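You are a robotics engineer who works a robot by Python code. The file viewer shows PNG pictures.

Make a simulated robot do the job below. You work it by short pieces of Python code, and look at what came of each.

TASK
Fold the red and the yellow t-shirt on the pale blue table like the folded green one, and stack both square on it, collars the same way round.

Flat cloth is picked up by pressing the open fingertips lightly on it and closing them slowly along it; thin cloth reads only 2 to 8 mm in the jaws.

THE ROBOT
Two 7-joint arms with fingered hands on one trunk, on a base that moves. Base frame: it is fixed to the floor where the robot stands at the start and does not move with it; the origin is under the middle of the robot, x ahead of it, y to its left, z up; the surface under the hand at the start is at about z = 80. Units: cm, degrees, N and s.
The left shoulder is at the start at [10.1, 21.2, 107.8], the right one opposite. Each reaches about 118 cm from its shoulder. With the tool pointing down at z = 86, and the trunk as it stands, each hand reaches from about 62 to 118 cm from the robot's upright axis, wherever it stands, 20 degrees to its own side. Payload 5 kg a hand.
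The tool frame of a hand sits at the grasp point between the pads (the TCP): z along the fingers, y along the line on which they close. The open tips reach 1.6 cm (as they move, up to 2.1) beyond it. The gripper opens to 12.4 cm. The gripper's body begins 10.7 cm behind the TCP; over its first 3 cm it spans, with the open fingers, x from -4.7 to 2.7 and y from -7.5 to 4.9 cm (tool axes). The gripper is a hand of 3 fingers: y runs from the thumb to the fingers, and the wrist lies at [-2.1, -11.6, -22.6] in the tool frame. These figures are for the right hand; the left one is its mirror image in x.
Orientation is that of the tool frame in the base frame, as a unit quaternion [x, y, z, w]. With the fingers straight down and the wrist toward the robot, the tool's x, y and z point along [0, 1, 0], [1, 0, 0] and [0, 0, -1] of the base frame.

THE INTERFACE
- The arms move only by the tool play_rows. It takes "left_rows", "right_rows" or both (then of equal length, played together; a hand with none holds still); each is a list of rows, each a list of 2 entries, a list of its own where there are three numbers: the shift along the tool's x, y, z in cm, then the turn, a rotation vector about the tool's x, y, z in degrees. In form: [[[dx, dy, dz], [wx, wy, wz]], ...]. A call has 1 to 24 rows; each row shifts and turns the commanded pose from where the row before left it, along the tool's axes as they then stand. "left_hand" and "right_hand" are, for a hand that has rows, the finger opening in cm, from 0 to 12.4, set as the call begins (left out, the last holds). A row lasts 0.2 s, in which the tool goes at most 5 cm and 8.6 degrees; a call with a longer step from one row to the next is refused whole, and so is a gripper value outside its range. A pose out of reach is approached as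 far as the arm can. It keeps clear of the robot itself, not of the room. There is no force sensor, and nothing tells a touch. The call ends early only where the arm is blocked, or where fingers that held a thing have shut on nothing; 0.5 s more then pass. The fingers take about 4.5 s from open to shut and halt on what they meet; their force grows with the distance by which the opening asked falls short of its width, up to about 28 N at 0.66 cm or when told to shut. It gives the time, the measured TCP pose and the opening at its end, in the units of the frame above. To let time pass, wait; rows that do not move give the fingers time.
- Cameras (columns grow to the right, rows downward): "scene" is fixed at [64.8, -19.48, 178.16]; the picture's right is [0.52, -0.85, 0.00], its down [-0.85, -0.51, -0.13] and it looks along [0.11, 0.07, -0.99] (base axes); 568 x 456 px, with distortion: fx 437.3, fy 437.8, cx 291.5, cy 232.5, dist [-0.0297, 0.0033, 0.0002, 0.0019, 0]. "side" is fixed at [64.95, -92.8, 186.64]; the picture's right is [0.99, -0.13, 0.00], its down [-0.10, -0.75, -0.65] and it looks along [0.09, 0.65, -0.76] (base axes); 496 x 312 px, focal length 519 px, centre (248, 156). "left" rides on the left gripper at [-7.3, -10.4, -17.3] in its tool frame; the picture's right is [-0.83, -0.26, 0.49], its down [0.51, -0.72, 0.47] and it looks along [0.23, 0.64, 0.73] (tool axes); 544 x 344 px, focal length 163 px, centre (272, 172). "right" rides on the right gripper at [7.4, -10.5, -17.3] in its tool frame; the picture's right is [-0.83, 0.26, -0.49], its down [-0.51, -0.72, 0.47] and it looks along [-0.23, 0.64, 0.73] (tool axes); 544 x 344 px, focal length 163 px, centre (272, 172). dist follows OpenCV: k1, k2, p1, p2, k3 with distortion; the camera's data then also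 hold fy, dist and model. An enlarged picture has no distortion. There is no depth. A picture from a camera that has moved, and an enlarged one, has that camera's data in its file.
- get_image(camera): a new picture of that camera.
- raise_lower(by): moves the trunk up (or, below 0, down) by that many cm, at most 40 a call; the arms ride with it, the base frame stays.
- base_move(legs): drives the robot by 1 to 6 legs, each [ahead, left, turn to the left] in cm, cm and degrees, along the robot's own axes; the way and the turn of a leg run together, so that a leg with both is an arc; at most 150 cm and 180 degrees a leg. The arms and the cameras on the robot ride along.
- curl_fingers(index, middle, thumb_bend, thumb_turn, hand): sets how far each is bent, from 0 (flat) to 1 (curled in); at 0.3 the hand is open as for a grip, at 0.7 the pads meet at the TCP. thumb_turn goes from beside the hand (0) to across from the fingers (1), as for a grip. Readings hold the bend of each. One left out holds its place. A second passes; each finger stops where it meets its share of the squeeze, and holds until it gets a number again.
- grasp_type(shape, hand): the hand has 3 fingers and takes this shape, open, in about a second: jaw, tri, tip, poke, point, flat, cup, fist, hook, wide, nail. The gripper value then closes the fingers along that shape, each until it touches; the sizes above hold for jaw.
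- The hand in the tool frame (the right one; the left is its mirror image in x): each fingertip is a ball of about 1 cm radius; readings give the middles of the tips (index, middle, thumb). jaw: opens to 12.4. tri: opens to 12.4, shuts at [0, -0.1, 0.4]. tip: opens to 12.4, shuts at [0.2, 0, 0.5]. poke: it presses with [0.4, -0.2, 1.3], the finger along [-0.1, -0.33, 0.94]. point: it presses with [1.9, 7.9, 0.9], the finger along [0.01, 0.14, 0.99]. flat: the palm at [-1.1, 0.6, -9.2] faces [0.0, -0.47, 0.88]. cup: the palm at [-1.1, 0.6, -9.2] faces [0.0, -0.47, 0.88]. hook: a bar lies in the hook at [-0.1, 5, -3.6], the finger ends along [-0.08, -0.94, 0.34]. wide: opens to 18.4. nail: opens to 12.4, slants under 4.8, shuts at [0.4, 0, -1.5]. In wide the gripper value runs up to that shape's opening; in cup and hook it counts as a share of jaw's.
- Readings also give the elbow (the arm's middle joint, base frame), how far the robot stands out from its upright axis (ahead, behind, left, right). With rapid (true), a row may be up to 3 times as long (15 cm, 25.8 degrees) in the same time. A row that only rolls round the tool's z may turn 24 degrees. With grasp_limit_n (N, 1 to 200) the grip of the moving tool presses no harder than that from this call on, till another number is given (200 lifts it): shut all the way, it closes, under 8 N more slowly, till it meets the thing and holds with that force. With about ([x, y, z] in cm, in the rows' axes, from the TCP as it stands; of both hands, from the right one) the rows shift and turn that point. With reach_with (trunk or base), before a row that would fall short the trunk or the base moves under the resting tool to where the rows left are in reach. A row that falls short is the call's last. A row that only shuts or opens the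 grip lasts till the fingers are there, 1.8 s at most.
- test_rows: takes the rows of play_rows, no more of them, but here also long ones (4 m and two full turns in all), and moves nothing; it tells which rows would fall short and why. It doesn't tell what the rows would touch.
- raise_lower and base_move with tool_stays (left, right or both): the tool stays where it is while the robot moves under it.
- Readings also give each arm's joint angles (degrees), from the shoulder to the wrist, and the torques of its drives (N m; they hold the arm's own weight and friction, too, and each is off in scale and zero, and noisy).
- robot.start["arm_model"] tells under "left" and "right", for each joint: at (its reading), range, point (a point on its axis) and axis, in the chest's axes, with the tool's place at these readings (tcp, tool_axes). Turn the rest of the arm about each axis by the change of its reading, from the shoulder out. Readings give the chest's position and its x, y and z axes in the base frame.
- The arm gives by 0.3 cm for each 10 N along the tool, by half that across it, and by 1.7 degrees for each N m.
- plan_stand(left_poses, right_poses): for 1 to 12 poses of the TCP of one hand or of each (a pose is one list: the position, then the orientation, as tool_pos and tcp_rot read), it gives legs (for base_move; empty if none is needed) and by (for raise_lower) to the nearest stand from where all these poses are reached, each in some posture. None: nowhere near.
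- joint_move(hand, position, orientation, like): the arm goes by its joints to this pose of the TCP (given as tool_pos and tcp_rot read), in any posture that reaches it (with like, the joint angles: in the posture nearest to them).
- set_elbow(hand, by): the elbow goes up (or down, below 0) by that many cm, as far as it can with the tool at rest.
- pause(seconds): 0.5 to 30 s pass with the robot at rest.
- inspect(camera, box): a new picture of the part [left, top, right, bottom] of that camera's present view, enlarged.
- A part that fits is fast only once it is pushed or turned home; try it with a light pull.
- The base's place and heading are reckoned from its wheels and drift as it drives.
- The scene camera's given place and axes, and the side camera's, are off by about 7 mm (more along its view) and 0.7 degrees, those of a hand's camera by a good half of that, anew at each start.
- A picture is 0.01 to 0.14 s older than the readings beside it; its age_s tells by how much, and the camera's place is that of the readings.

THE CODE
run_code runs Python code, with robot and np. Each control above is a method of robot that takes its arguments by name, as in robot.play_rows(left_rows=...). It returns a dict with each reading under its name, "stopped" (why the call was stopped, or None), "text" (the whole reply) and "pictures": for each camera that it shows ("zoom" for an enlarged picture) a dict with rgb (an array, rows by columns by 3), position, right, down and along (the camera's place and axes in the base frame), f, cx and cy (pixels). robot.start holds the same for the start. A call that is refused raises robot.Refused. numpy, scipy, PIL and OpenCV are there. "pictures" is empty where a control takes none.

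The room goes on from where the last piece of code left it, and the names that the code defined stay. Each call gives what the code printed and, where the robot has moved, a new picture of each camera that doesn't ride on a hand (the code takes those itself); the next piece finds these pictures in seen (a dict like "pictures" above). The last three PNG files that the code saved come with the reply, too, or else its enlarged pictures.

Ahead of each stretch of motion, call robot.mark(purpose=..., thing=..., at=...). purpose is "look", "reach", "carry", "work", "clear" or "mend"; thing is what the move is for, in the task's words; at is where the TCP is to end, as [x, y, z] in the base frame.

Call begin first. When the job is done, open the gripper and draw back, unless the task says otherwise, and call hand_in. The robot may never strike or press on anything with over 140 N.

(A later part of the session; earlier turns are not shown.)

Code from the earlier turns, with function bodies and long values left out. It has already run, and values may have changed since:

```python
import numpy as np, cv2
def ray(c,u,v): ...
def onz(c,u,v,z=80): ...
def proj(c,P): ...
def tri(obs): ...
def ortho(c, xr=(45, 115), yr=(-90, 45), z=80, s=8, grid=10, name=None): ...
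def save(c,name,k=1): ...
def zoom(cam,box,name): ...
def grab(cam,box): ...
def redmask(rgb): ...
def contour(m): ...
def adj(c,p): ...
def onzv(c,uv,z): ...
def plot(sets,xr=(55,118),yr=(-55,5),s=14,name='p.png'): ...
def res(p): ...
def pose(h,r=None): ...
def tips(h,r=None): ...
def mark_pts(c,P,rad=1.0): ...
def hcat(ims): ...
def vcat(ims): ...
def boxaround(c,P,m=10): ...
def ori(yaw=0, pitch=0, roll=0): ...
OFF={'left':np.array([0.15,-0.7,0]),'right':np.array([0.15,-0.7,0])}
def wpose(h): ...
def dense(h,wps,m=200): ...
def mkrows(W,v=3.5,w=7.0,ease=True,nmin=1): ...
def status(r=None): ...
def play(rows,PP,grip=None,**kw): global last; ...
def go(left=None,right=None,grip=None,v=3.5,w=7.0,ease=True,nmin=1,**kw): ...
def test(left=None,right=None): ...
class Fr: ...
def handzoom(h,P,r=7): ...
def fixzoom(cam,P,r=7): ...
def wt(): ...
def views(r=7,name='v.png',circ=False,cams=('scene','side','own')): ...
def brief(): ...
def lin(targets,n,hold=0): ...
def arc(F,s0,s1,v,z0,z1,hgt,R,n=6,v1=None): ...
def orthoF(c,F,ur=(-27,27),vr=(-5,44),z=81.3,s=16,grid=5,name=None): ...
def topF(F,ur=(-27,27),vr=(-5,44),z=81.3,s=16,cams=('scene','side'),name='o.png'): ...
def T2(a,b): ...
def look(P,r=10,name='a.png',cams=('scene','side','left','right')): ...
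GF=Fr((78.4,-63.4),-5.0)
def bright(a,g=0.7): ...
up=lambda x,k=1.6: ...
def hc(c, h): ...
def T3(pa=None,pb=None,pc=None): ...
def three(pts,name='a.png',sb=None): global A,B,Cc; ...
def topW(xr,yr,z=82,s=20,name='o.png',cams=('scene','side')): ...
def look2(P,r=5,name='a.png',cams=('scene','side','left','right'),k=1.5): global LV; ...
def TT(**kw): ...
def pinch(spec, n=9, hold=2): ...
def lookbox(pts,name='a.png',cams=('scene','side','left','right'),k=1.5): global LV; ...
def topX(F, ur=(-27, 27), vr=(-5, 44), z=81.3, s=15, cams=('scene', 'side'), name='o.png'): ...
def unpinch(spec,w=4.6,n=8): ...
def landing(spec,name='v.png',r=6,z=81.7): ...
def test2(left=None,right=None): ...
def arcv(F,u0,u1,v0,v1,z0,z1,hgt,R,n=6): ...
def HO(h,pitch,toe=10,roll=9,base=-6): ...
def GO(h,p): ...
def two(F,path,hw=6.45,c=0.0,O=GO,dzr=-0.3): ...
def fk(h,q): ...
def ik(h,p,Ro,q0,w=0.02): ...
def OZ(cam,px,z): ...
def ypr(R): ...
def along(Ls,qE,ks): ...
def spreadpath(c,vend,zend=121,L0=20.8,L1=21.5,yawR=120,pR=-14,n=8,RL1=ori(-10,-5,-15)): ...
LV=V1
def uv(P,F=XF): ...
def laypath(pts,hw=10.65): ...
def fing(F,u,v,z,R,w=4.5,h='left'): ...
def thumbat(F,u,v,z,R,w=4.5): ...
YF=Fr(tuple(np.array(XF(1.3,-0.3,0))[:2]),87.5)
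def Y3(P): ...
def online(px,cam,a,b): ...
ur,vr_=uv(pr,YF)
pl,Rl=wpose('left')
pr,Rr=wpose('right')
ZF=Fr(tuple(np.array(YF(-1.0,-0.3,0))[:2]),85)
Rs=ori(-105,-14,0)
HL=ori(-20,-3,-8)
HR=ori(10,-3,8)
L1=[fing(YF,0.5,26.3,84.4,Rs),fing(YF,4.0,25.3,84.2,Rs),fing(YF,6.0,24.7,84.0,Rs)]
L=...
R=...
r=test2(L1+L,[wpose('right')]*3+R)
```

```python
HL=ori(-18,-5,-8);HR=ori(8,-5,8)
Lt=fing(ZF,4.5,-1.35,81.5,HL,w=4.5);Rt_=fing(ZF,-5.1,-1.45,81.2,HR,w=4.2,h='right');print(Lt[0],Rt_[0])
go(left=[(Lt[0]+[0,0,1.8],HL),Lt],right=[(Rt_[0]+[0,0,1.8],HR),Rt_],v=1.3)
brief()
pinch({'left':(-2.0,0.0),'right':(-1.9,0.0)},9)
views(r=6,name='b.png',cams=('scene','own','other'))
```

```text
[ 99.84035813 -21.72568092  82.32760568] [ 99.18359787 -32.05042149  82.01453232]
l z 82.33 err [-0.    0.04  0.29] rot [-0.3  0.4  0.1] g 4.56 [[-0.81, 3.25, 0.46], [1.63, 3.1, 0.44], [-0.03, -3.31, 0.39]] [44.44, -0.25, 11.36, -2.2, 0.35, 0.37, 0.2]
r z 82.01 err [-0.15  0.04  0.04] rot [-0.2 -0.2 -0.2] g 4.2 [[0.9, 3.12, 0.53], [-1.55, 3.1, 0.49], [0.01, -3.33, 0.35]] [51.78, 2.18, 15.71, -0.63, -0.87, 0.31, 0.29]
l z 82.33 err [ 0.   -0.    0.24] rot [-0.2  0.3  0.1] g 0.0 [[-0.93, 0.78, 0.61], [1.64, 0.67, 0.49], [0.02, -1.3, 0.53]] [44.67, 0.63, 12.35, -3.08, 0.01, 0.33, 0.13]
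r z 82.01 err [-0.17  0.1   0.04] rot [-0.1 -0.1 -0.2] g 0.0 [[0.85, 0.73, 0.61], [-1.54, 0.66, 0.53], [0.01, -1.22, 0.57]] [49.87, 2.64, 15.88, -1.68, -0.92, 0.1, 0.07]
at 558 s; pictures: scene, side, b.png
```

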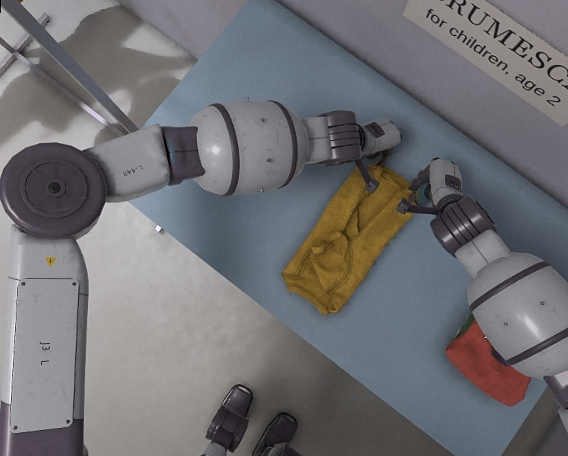

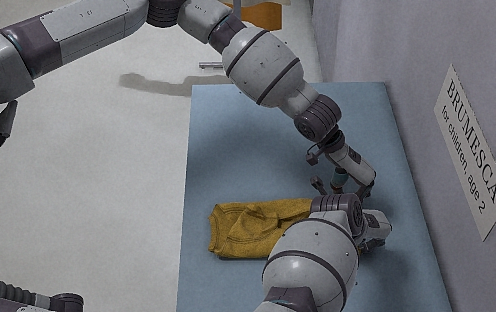

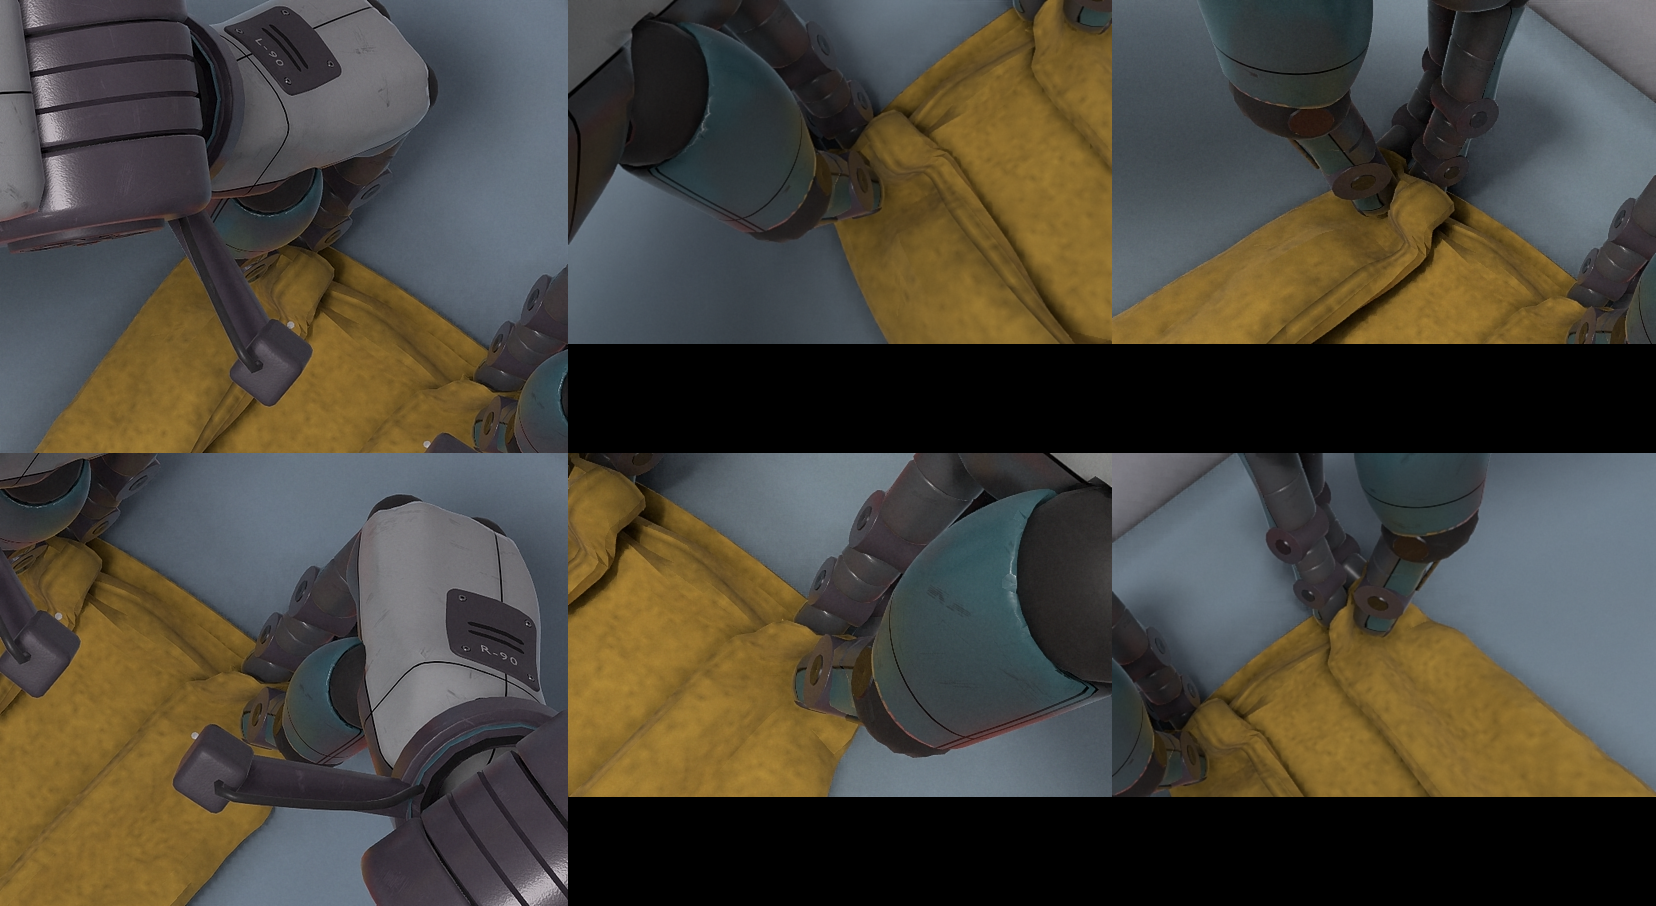

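```python
pl,Rl=wpose('left');pr,Rr=wpose('right');ul,vl=uv(pl,ZF);ur,vr_=uv(pr,ZF);print(ul,vl,ur,vr_)
L=arcv(ZF,ul,ul,vl,29.6,82.33,86.6,8.8,lambda k:ori(-18,-5+10*k,-8),n=8)
R=arcv(ZF,ur,ur+0.1,vr_,29.5,82.0,86.3,8.8,lambda k:ori(8,-5+10*k,8),n=8)
r=test2(L,R)
if 'every row is in reach' in r['text']:
    robot.mark(purpose='work',thing='yellow t-shirt: fold it in half',at=list(map(float,L[-1][0]+OFF['left'])))
    go(left=L,right=R,v=2.0)
    brief()
    topX(ZF,(-16,16),(8,46),83,20)
    views(r=8,name='b.png',cams=('side','own','other'))
```

```text
5.3 3.7 -5.9 3.4
every row is in reach
left fingertips at the last pose, as now bent (base frame): [[73.2, -20.9, 86.3], [74.0, -18.4, 86.0], [71.9, -19.3, 86.2]]
right fingertips at the last pose, as now bent (base frame): [[71.9, -29.5, 85.7], [72.2, -31.8, 85.5], [70.1, -30.6, 85.6]]
l z 86.60 err [-0.05  0.01  0.13] rot [ 0.4  0.5 -0.1] g 0.0 [[-1.04, 0.68, 0.61], [1.48, 0.66, 0.53], [-0.02, -1.12, 0.39]] [29.88, -2.22, 12.7, 2.2, -0.66, 0.35, 0.18]
r z 86.30 err [-0.09  0.11 -0.05] rot [0.3 0.  0.1] g 0.0 [[0.85, 0.73, 0.61], [-1.53, 0.37, 0.43], [0.09, -1.2, 0.52]] [39.1, 1.42, 15.21, 1.9, -1.76, -0.2, 0.18]
at 563 s; pictures: scene, side, o.png, b.png
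```

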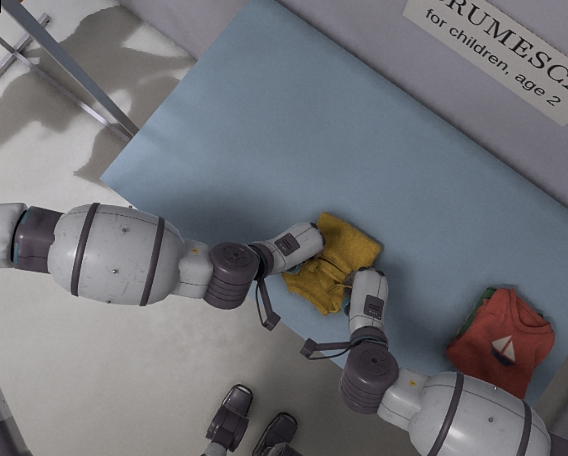

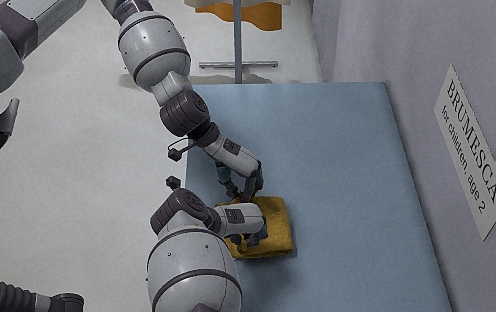

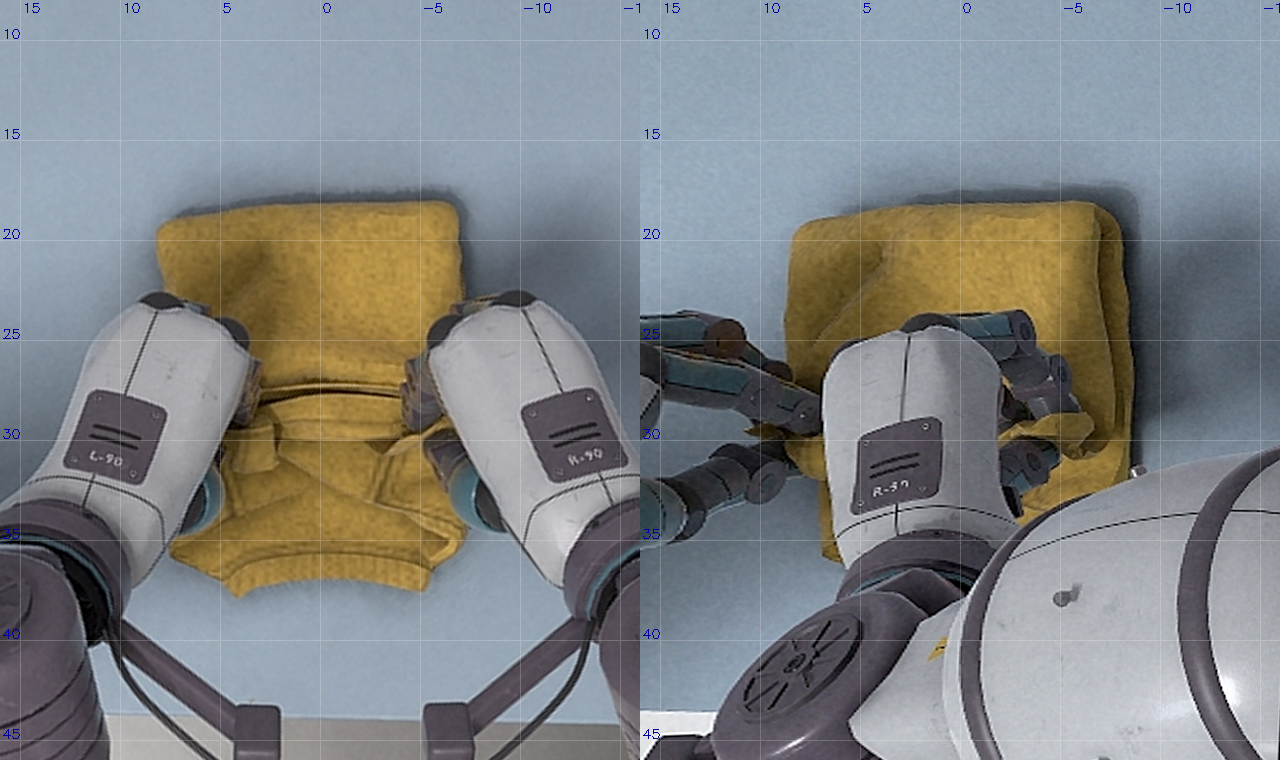

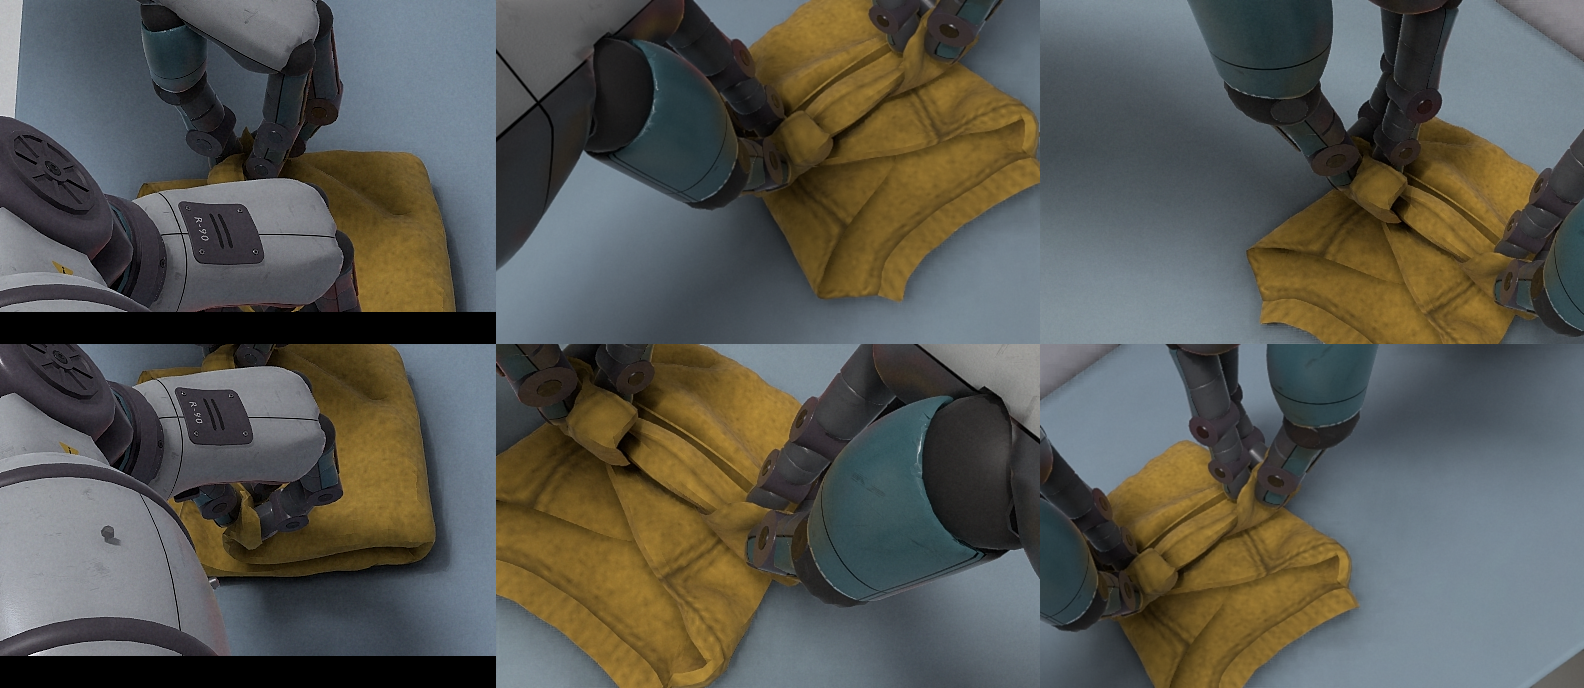

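```python
play(*lin({'left':fing(ZF,4.8,28.2,85.6,ori(-18,-10,-8),w=4.2),'right':fing(ZF,-5.3,28.2,85.3,ori(8,-10,8),w=4.2,h='right')},8),grip={'left':4.2,'right':4.2})
brief()
topX(ZF,(-16,16),(8,46),84,20)
views(r=7,name='b.png',cams=('side','own','other'))
```

```text
l z 86.67 err [-0.03  0.03  0.04] rot [ 0.2  0.4 -0.2] g 4.12 [[-0.83, 2.99, 0.54], [1.59, 3.13, 0.57], [-0.01, -3.12, 0.38]] [33.57, -4.15, 13.45, 0.59, -0.37, 0.43, 0.22]
r z 86.37 err [-0.07  0.09 -0.12] rot [-0.1 -0.3 -0. ] g 4.24 [[0.84, 3.13, 0.47], [-1.49, 3.13, 0.48], [0.03, -3.23, 0.37]] [40.49, 1.7, 15.77, 2.13, -1.36, -0.07, 0.16]
at 565 s; pictures: scene, side, o.png, b.png
```

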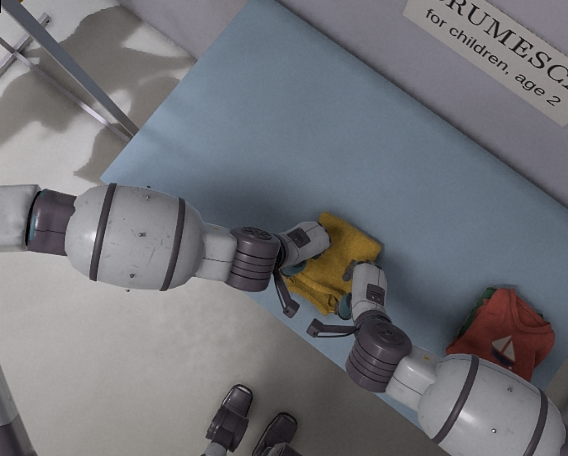

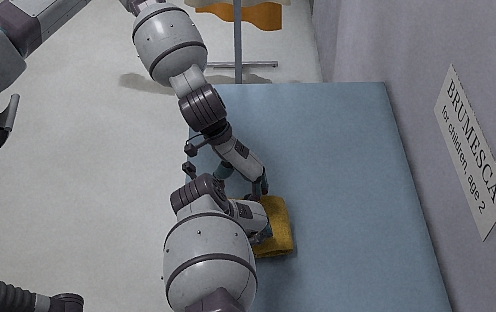

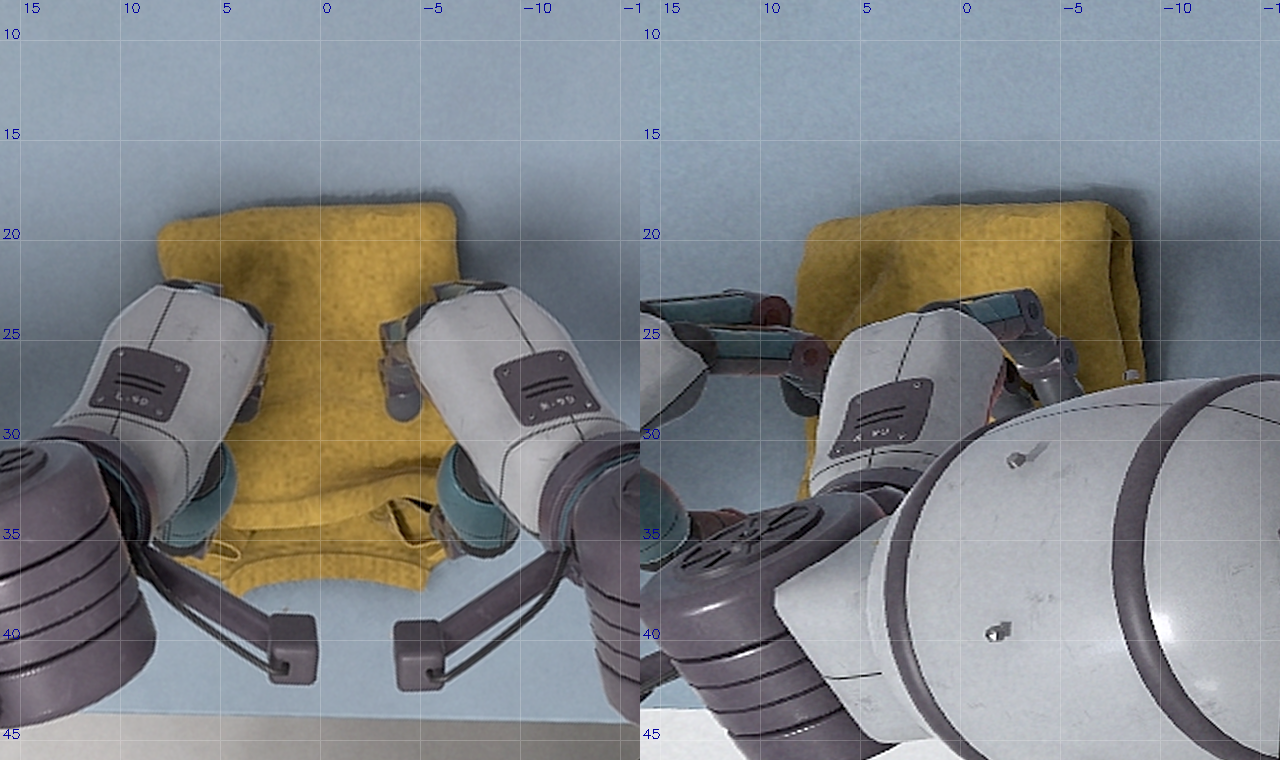

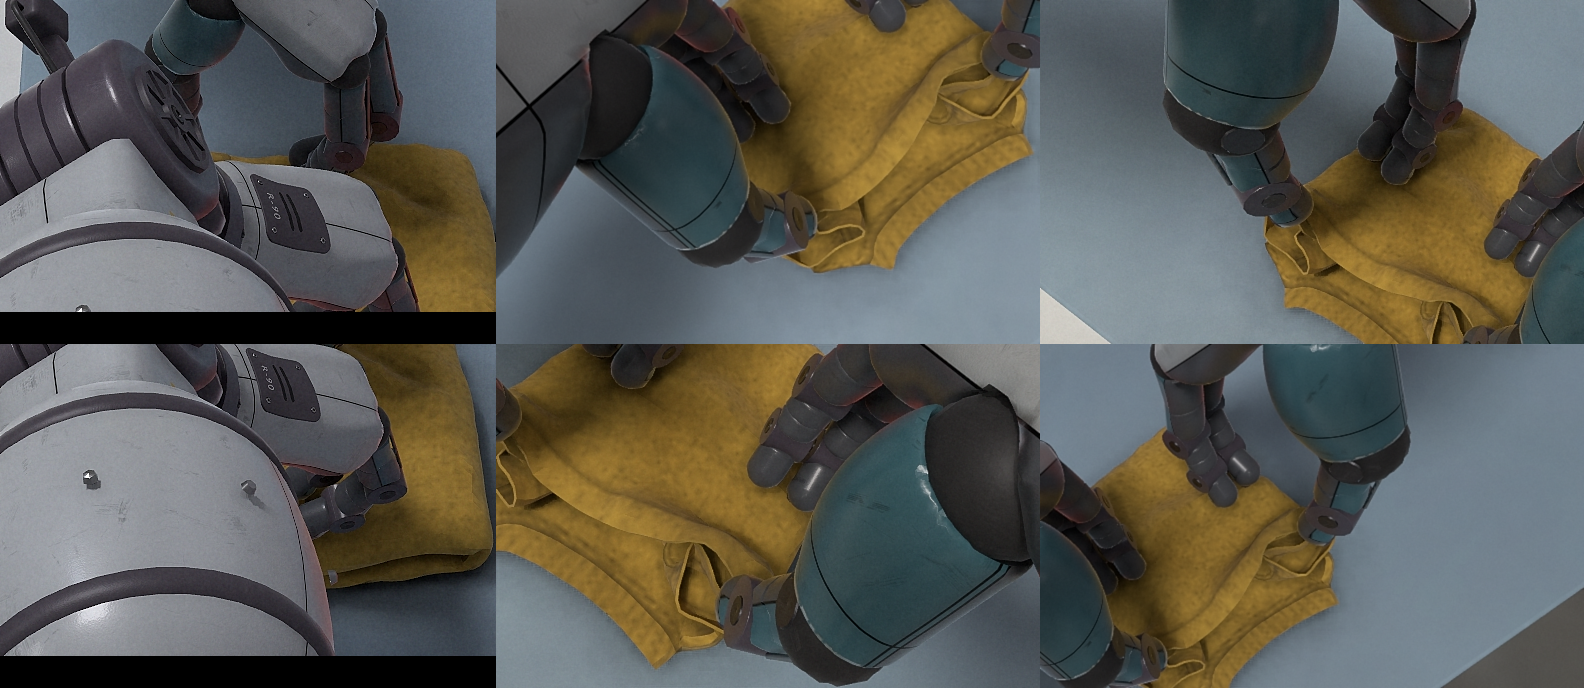

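```python
Ra=ori(-18,-12,-8);Rb=ori(8,-12,8)
TL=HO('left',-12,base=-5);TR=HO('right',-12,base=-5)
L=[fing(ZF,4.6,30.5,85.3,Ra,w=4.2),fing(ZF,4.5,33.8,84.8,Ra,w=4.2),fing(ZF,4.8,34,88.2,Ra,w=4.2)]
R=[fing(ZF,-5.0,30.5,85.0,Rb,w=4.2,h='right'),fing(ZF,-4.7,33.8,84.5,Rb,w=4.2,h='right'),fing(ZF,-5.0,34,87.9,Rb,w=4.2,h='right')]
L2=[fing(ZF,5.3,26,89.5,TL,w=4.8),fing(ZF,5.3,17.5,87.5,TL,w=4.8)]
R2=[fing(ZF,-4.6,26,89.2,TR,w=4.8,h='right'),fing(ZF,-4.5,16.7,87.2,TR,w=4.8,h='right')]
r=test2(L+L2,R+R2)
if 'every row is in reach' in r['text']:
    go(left=L,right=R,v=1.7)
    robot.mark(purpose='reach',thing='folded yellow t-shirt',at=list(map(float,fing(ZF,5.3,17.5,81.7,TL,w=4.8)[0]+OFF['left'])))
    go(left=L2,right=R2,v=3.0,grip={'left':5.0,'right':5.0})
    status()
    topX(ZF,(-16,16),(8,46),83,20)
    landing(['left','right'],z=82.2)
```

```text
every row is in reach
left fingertips at the last pose, as now bent (base frame): [[84.4, -21.7, 87.8], [85.0, -19.4, 87.4], [78.7, -19.3, 89.1]]
right fingertips at the last pose, as now bent (base frame): [[83.8, -29.1, 87.3], [84.0, -31.4, 87.0], [77.8, -30.5, 88.6]]
left world [ 81.06 -19.4   88.84] err [-0.02  0.03  0.1 ] 0.7deg grip 4.76 q [133.1, 49.9, -120.5, 110.5, 76.3, -46.7, 55.8] elb [52.1, 20.0, 128.68]
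    tips [[83.98, -21.02, 87.69], [84.63, -18.81, 87.32], [77.55, -18.55, 89.24]] tau [38.46, -3.08, 14.46, -1.62, -0.1, 0.68, 0.2]
right world [ 80.95 -29.63  88.37] err [-0.03  0.11 -0.07] 0.4deg grip 4.84 q [121.4, 29.2, -105.6, 107.3, 64.0, -62.7, 85.1] elb [62.09, -77.4, 123.28]
    tips [[84.2, -28.36, 87.24], [84.33, -30.7, 86.9], [77.37, -29.91, 88.73]] tau [44.24, 2.86, 17.63, -0.23, -1.12, 0.16, 0.15]
at 568 s; pictures: scene, side, o.png, v.png
```

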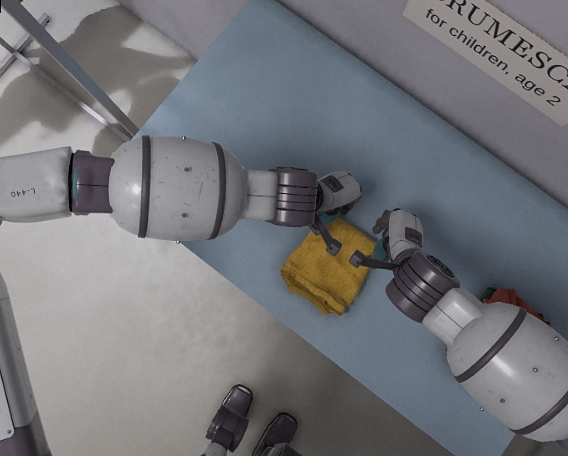

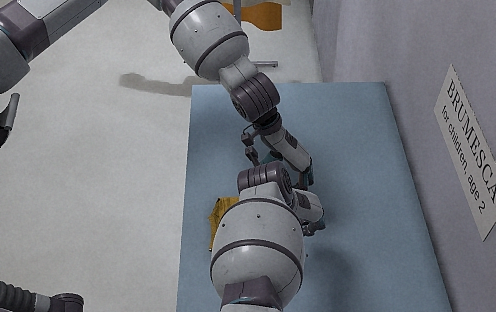

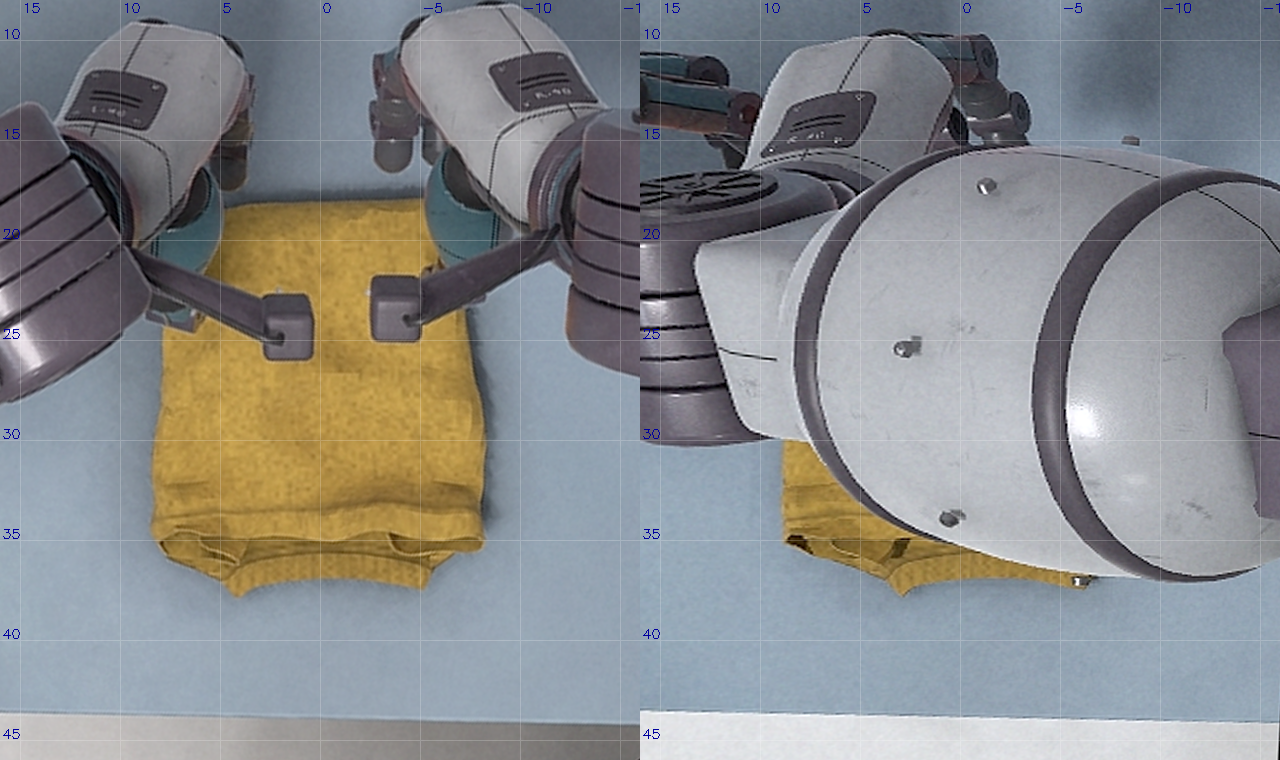

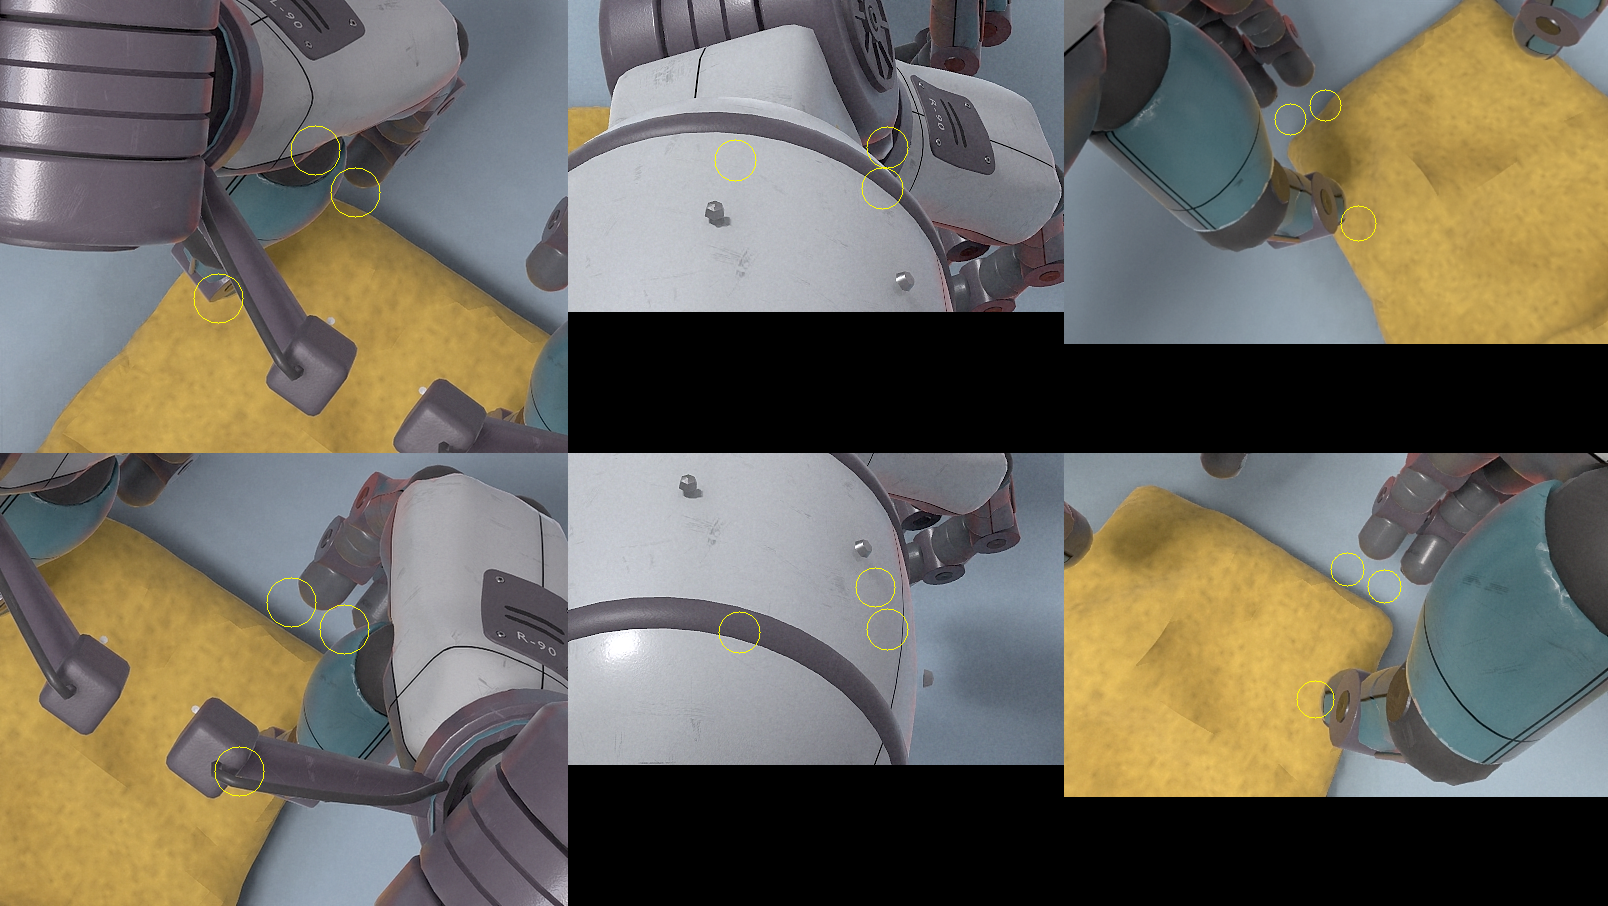

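```python
def YO(h,p,toe=4,roll=13): return HO(h,p,toe=toe,roll=roll,base=-5)
TL=YO('left',-12);TR=YO('right',-12)
Lt=fing(ZF,5.3,17.4,81.7,TL,w=4.8);Rt_=fing(ZF,-4.4,16.8,81.35,TR,w=4.8,h='right')
cl=Lt[0]+TL.apply([-7.3,-10.4,-17.3]);cr=Rt_[0]+TR.apply([7.4,-10.5,-17.3]);print('cam gap',np.linalg.norm(cl-cr),Lt[0],Rt_[0])
for T_ in(Lt,Rt_): print(uv(T_[0]+T_[1].apply([0,-3.5,0.4]),ZF))
L=[(Lt[0]+[0,0,3],TL),Lt];R=[(Rt_[0]+[0,0,3],TR),Rt_]
r=test2(L,R)
if 'every row is in reach' in r['text']:
    go(left=L,right=R,v=1.3)
    brief()
    views(r=6,name='b.png',cams=('scene','own','other'))
```

```text
cam gap 3.9957256565590695 [ 81.15717173 -19.73429956  82.96105717] [ 80.9193073  -29.33733037  82.61105717]
[ 5.4 24.1]
[-4.5 23.5]
every row is in reach
left fingertips at the last pose, as now bent (base frame): [[85.0, -21.7, 82.0], [85.3, -19.4, 81.5], [78.3, -19.9, 83.4]]
right fingertips at the last pose, as now bent (base frame): [[84.3, -28.9, 81.5], [84.2, -31.3, 81.0], [77.3, -29.7, 82.9]]
l z 82.96 err [-0.04  0.    0.2 ] rot [-0.1  0.4 -0.3] g 4.8 [[-0.75, 3.41, 0.54], [1.61, 3.39, 0.49], [-0.02, -3.61, 0.4]] [36.1, -1.95, 12.56, 0.2, 0.15, 0.42, 0.18]
r z 82.61 err [-0.07  0.09 -0.  ] rot [-0.2 -0.1  0.1] g 4.88 [[0.92, 3.51, 0.54], [-1.49, 3.34, 0.38], [-0.04, -3.59, 0.41]] [42.33, 1.69, 15.58, 0.31, -1.09, 0.03, 0.21]
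at 570 s; pictures: scene, side, b.png
```

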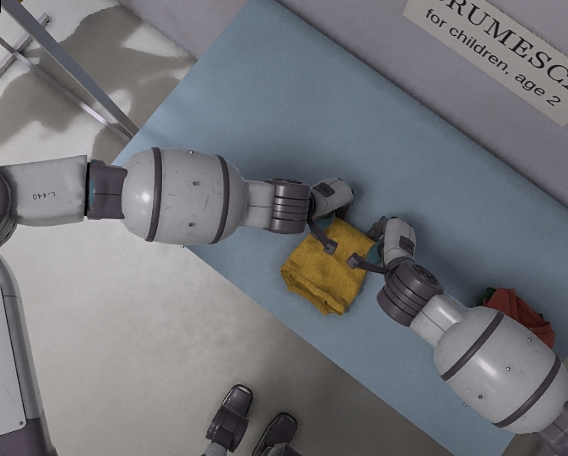

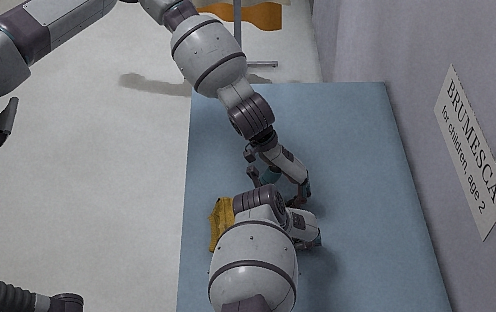

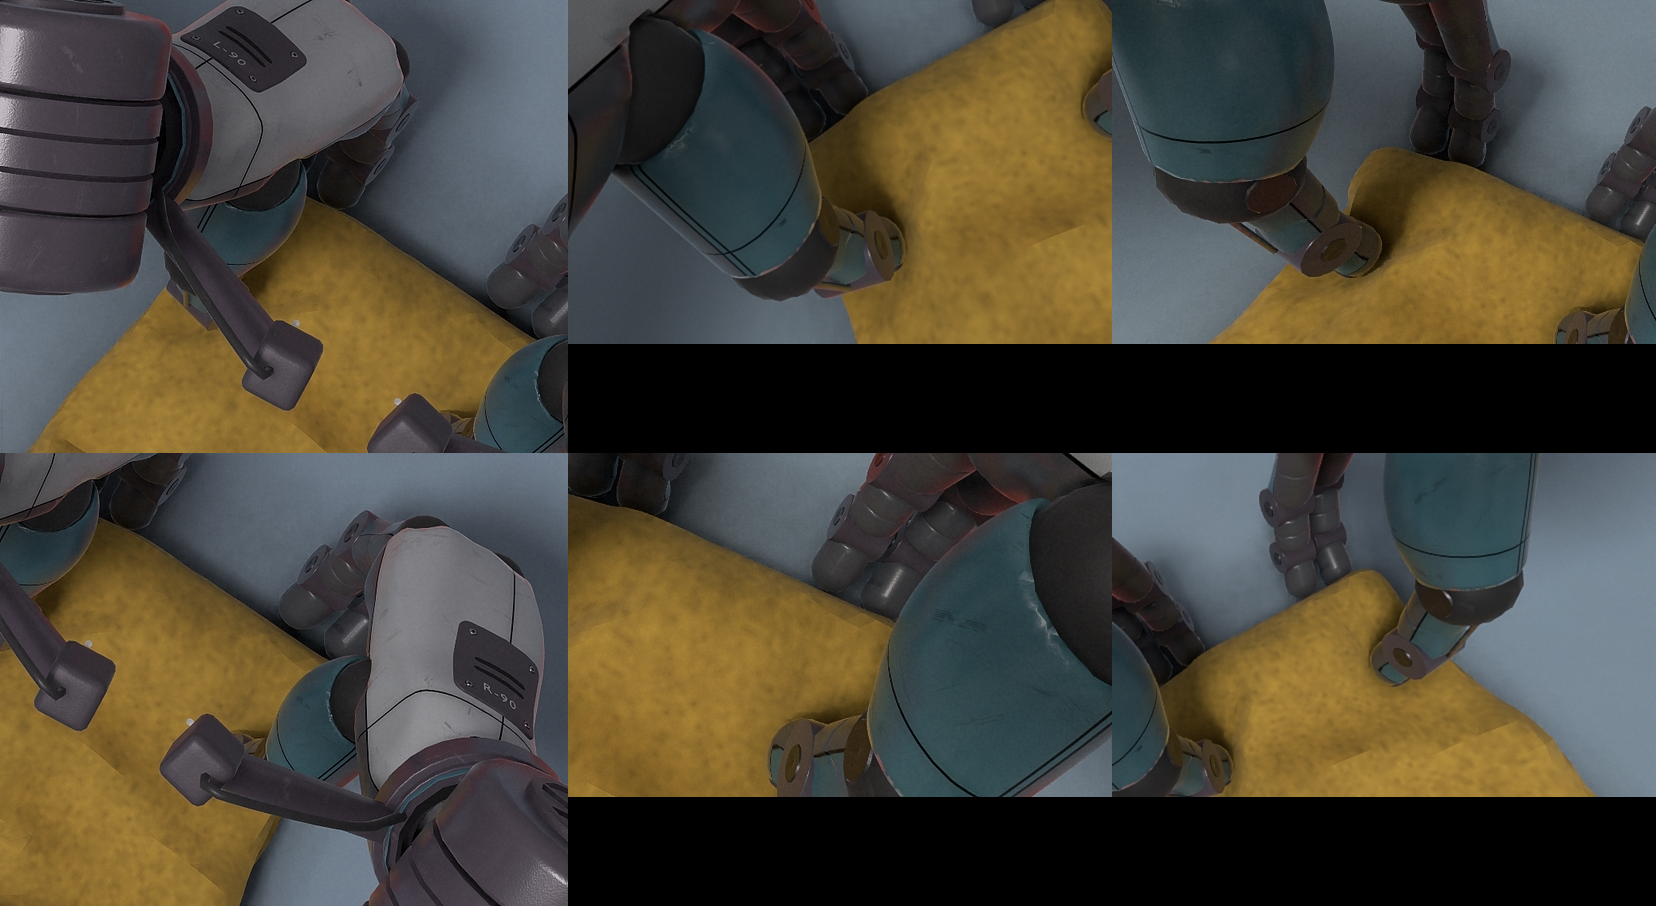

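```python
pinch({'left':(-1.7,-0.4),'right':(-1.7,-0.4)},10)
views(r=6,name='b.png',cams=('scene','own','other'))
print(uv(wpose('left')[0],ZF),uv(wpose('right')[0],ZF))
```

```text
l z 82.56 err [-0.04  0.06  0.22] rot [ 0.2  0.2 -0.4] g 0.0 [[-1.67, 0.31, 0.35], [1.66, 0.69, 0.47], [-0.23, -1.73, 0.38]] [36.48, -1.97, 12.51, -0.62, -0.09, 0.12, 0.12]
r z 82.21 err [-0.13  0.03  0.01] rot [-0.1 -0.2  0.1] g 0.0 [[0.99, 0.7, 0.57], [-1.47, 0.72, 0.52], [0.17, -1.71, 0.52]] [41.64, 2.01, 16.05, 0.72, -1.18, -0.28, 0.11]
[ 5.4 22.3] [-4.5 21.7]
at 573 s; pictures: scene, side, b.png
```

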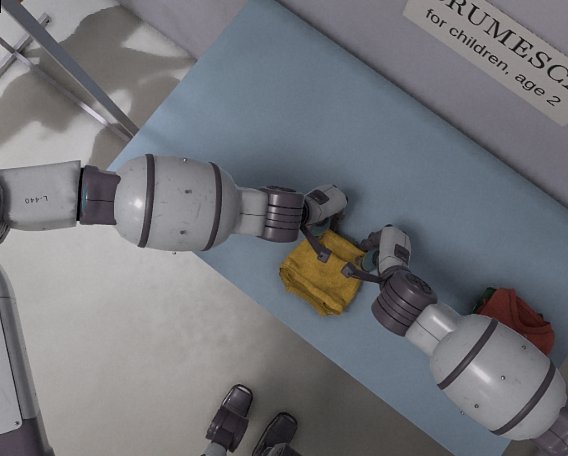

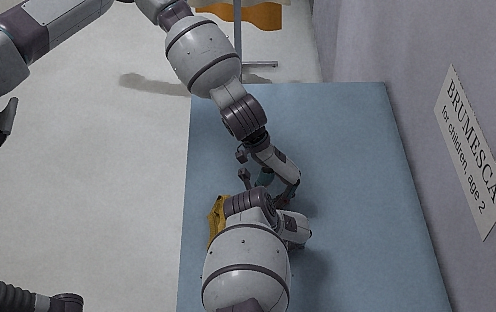

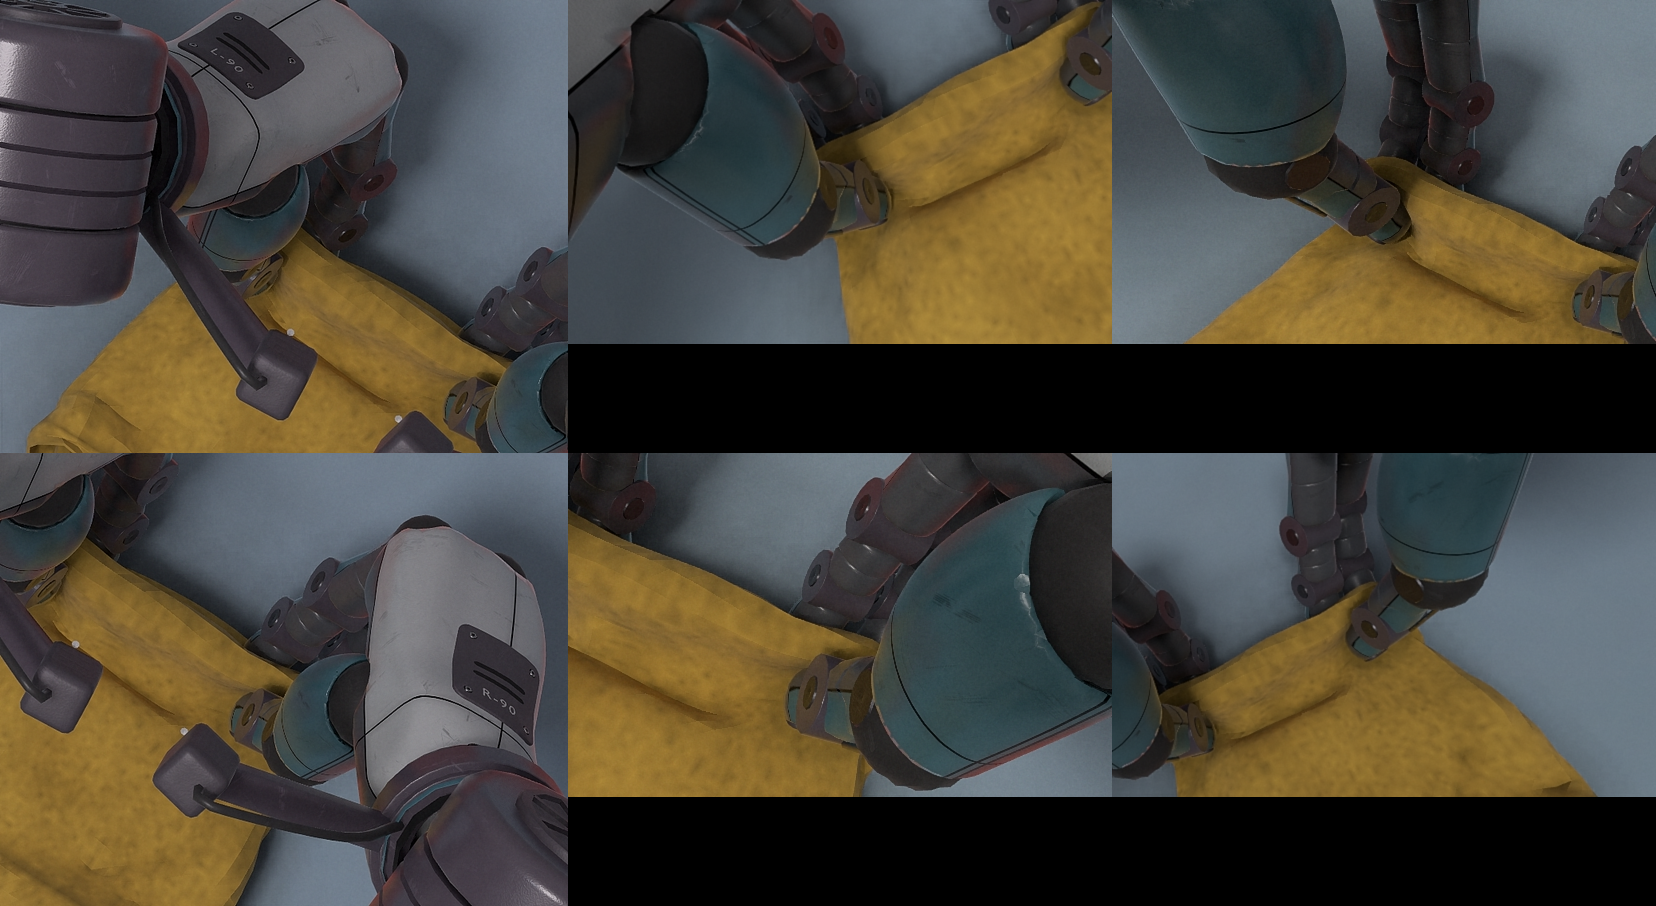

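```python
HW=4.95
def zz(v,z,p,toe,roll,c=0.45): return (np.array(ZF(c+HW,v+0.3,z+0.15)),YO('left',p,toe,roll)),(np.array(ZF(c-HW,v-0.3,z-0.15)),YO('right',p,toe,roll))
def gg(u,z,p,c=0.0,toe=7,roll=11,du=0.3,dz=0.15): return (np.array(GF(u+du,c+HW,z+dz)),YO('left',p,toe,roll)),(np.array(GF(u-du,c-HW,z-dz)),YO('right',p,toe,roll))
W=[zz(22.6,86,-10,5,13),zz(25.5,92,-2,6,12),zz(29,98.5,8,7,11),zz(28,106,18,7,11),gg(3,113,28,c=20),gg(7,113,34,c=0.3)]
L=[w[0] for w in W];R=[w[1] for w in W]
r=test2(L,R)
W2=W+[gg(*a) for a in[(10,106,42),(9,102,45),(4,100.5,47),(-1,97.5,48),(-5,94,48),(-7.2,91,48),(-12,92,48),(-16,96,45)]]
r2=test2([w[0] for w in W2],[w[1] for w in W2])
if 'every row is in reach' in r2['text']:
    robot.mark(purpose='carry',thing='folded yellow t-shirt onto the pile',at=list(map(float,gg(-7.2,91,48)[0][0]+OFF['left'])))
    go(left=L,right=R,v=2.4,w=6)
    status();brief()
    lookbox([np.array(GF(u,v,z)) for u in(-13,15) for v in(-11,11) for z in(84,112)],name='a.png')
```

```text
every row is in reach
left fingertips at the last pose, as now bent (base frame): [[87.4, -60.9, 113.0], [88.3, -58.4, 112.6], [85.9, -59.4, 111.7]]
right fingertips at the last pose, as now bent (base frame): [[85.4, -68.0, 112.9], [85.8, -70.5, 112.7], [83.5, -69.0, 111.5]]
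right hand would fall short: row 14 (row 14: joint 4 at its end (1 is at the shoulder); short by 2.9 cm and 2.0 degrees; the last pose is in reach with the trunk moved by 5.0 cm; with reach_with the robot looks for a place from which the rows are in reach)
left fingertips at the last pose, as now bent (base frame): [[64.4, -59.1, 96.2], [65.3, -56.6, 95.9], [63.2, -57.7, 94.5]]
right fingertips at the last pose, as now bent (base frame): [[62.5, -66.3, 96.1], [62.9, -68.9, 95.9], [60.8, -67.3, 94.3]]
at 573 s; pictures: scene, side
```

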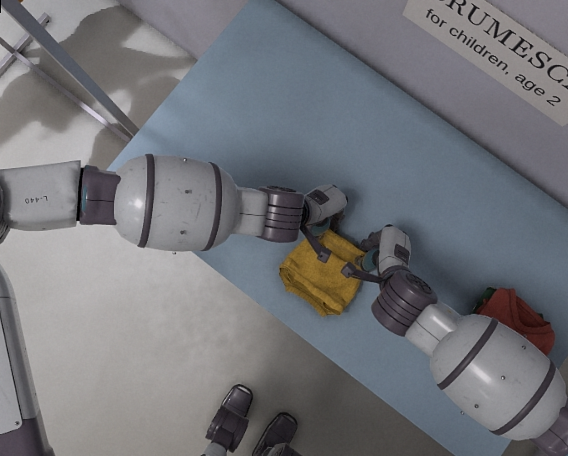

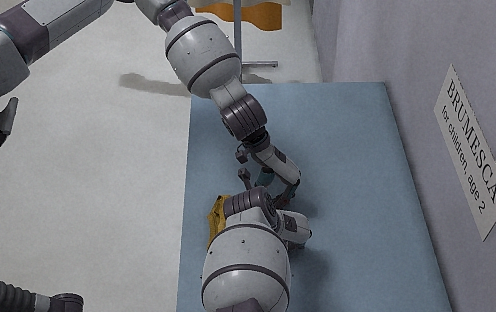

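```python
robot.mark(purpose='carry',thing='folded yellow t-shirt onto the pile',at=list(map(float,gg(-7.2,91,48)[0][0]+OFF['left'])))
go(left=L,right=R,v=2.4,w=6)
status();brief()
lookbox([np.array(GF(u,v,z)) for u in(-13,15) for v in(-11,11) for z in(84,112)],name='a.png')
```

```text
left world [ 86.19 -59.02 112.86] err [ 0.06 -0.21 -0.29] 0.3deg grip 0.0 q [132.7, 15.1, -101.9, 109.3, 25.9, -68.5, 105.3] elb [65.12, -5.62, 133.09]
    tips [[86.74, -59.86, 112.96], [87.54, -57.88, 112.49], [85.23, -58.63, 111.71]] tau [43.03, 4.52, 15.55, -4.63, -1.58, -0.93, 0.25]
right world [ 84.54 -68.62 112.8 ] err [-0.13 -0.   -0.05] 0.3deg grip 0.0 q [135.9, 82.1, -105.7, 125.5, 35.5, -35.6, 72.1] elb [28.2, -103.59, 124.3]
    tips [[85.44, -67.32, 113.03], [85.76, -69.94, 112.55], [83.5, -68.45, 111.64]] tau [24.26, -7.52, 17.29, -2.22, -1.5, 0.11, 0.23]
l z 113.15 err [ 0.06 -0.21 -0.29] rot [0.3 0.2 0. ] g 0.0 [[-0.64, 0.65, 0.44], [1.54, 0.69, 0.63], [0.25, -1.49, 0.35]] [43.03, 4.52, 15.55, -4.63, -1.58, -0.93, 0.25]
r z 112.85 err [-0.13 -0.   -0.05] rot [ 0.1  0.2 -0.3] g 0.0 [[1.17, 0.92, 0.57], [-1.51, 0.83, 0.58], [0.13, -1.5, 0.42]] [24.26, -7.52, 17.29, -2.22, -1.5, 0.11, 0.23]
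at 583 s; pictures: scene, side, a.png
```

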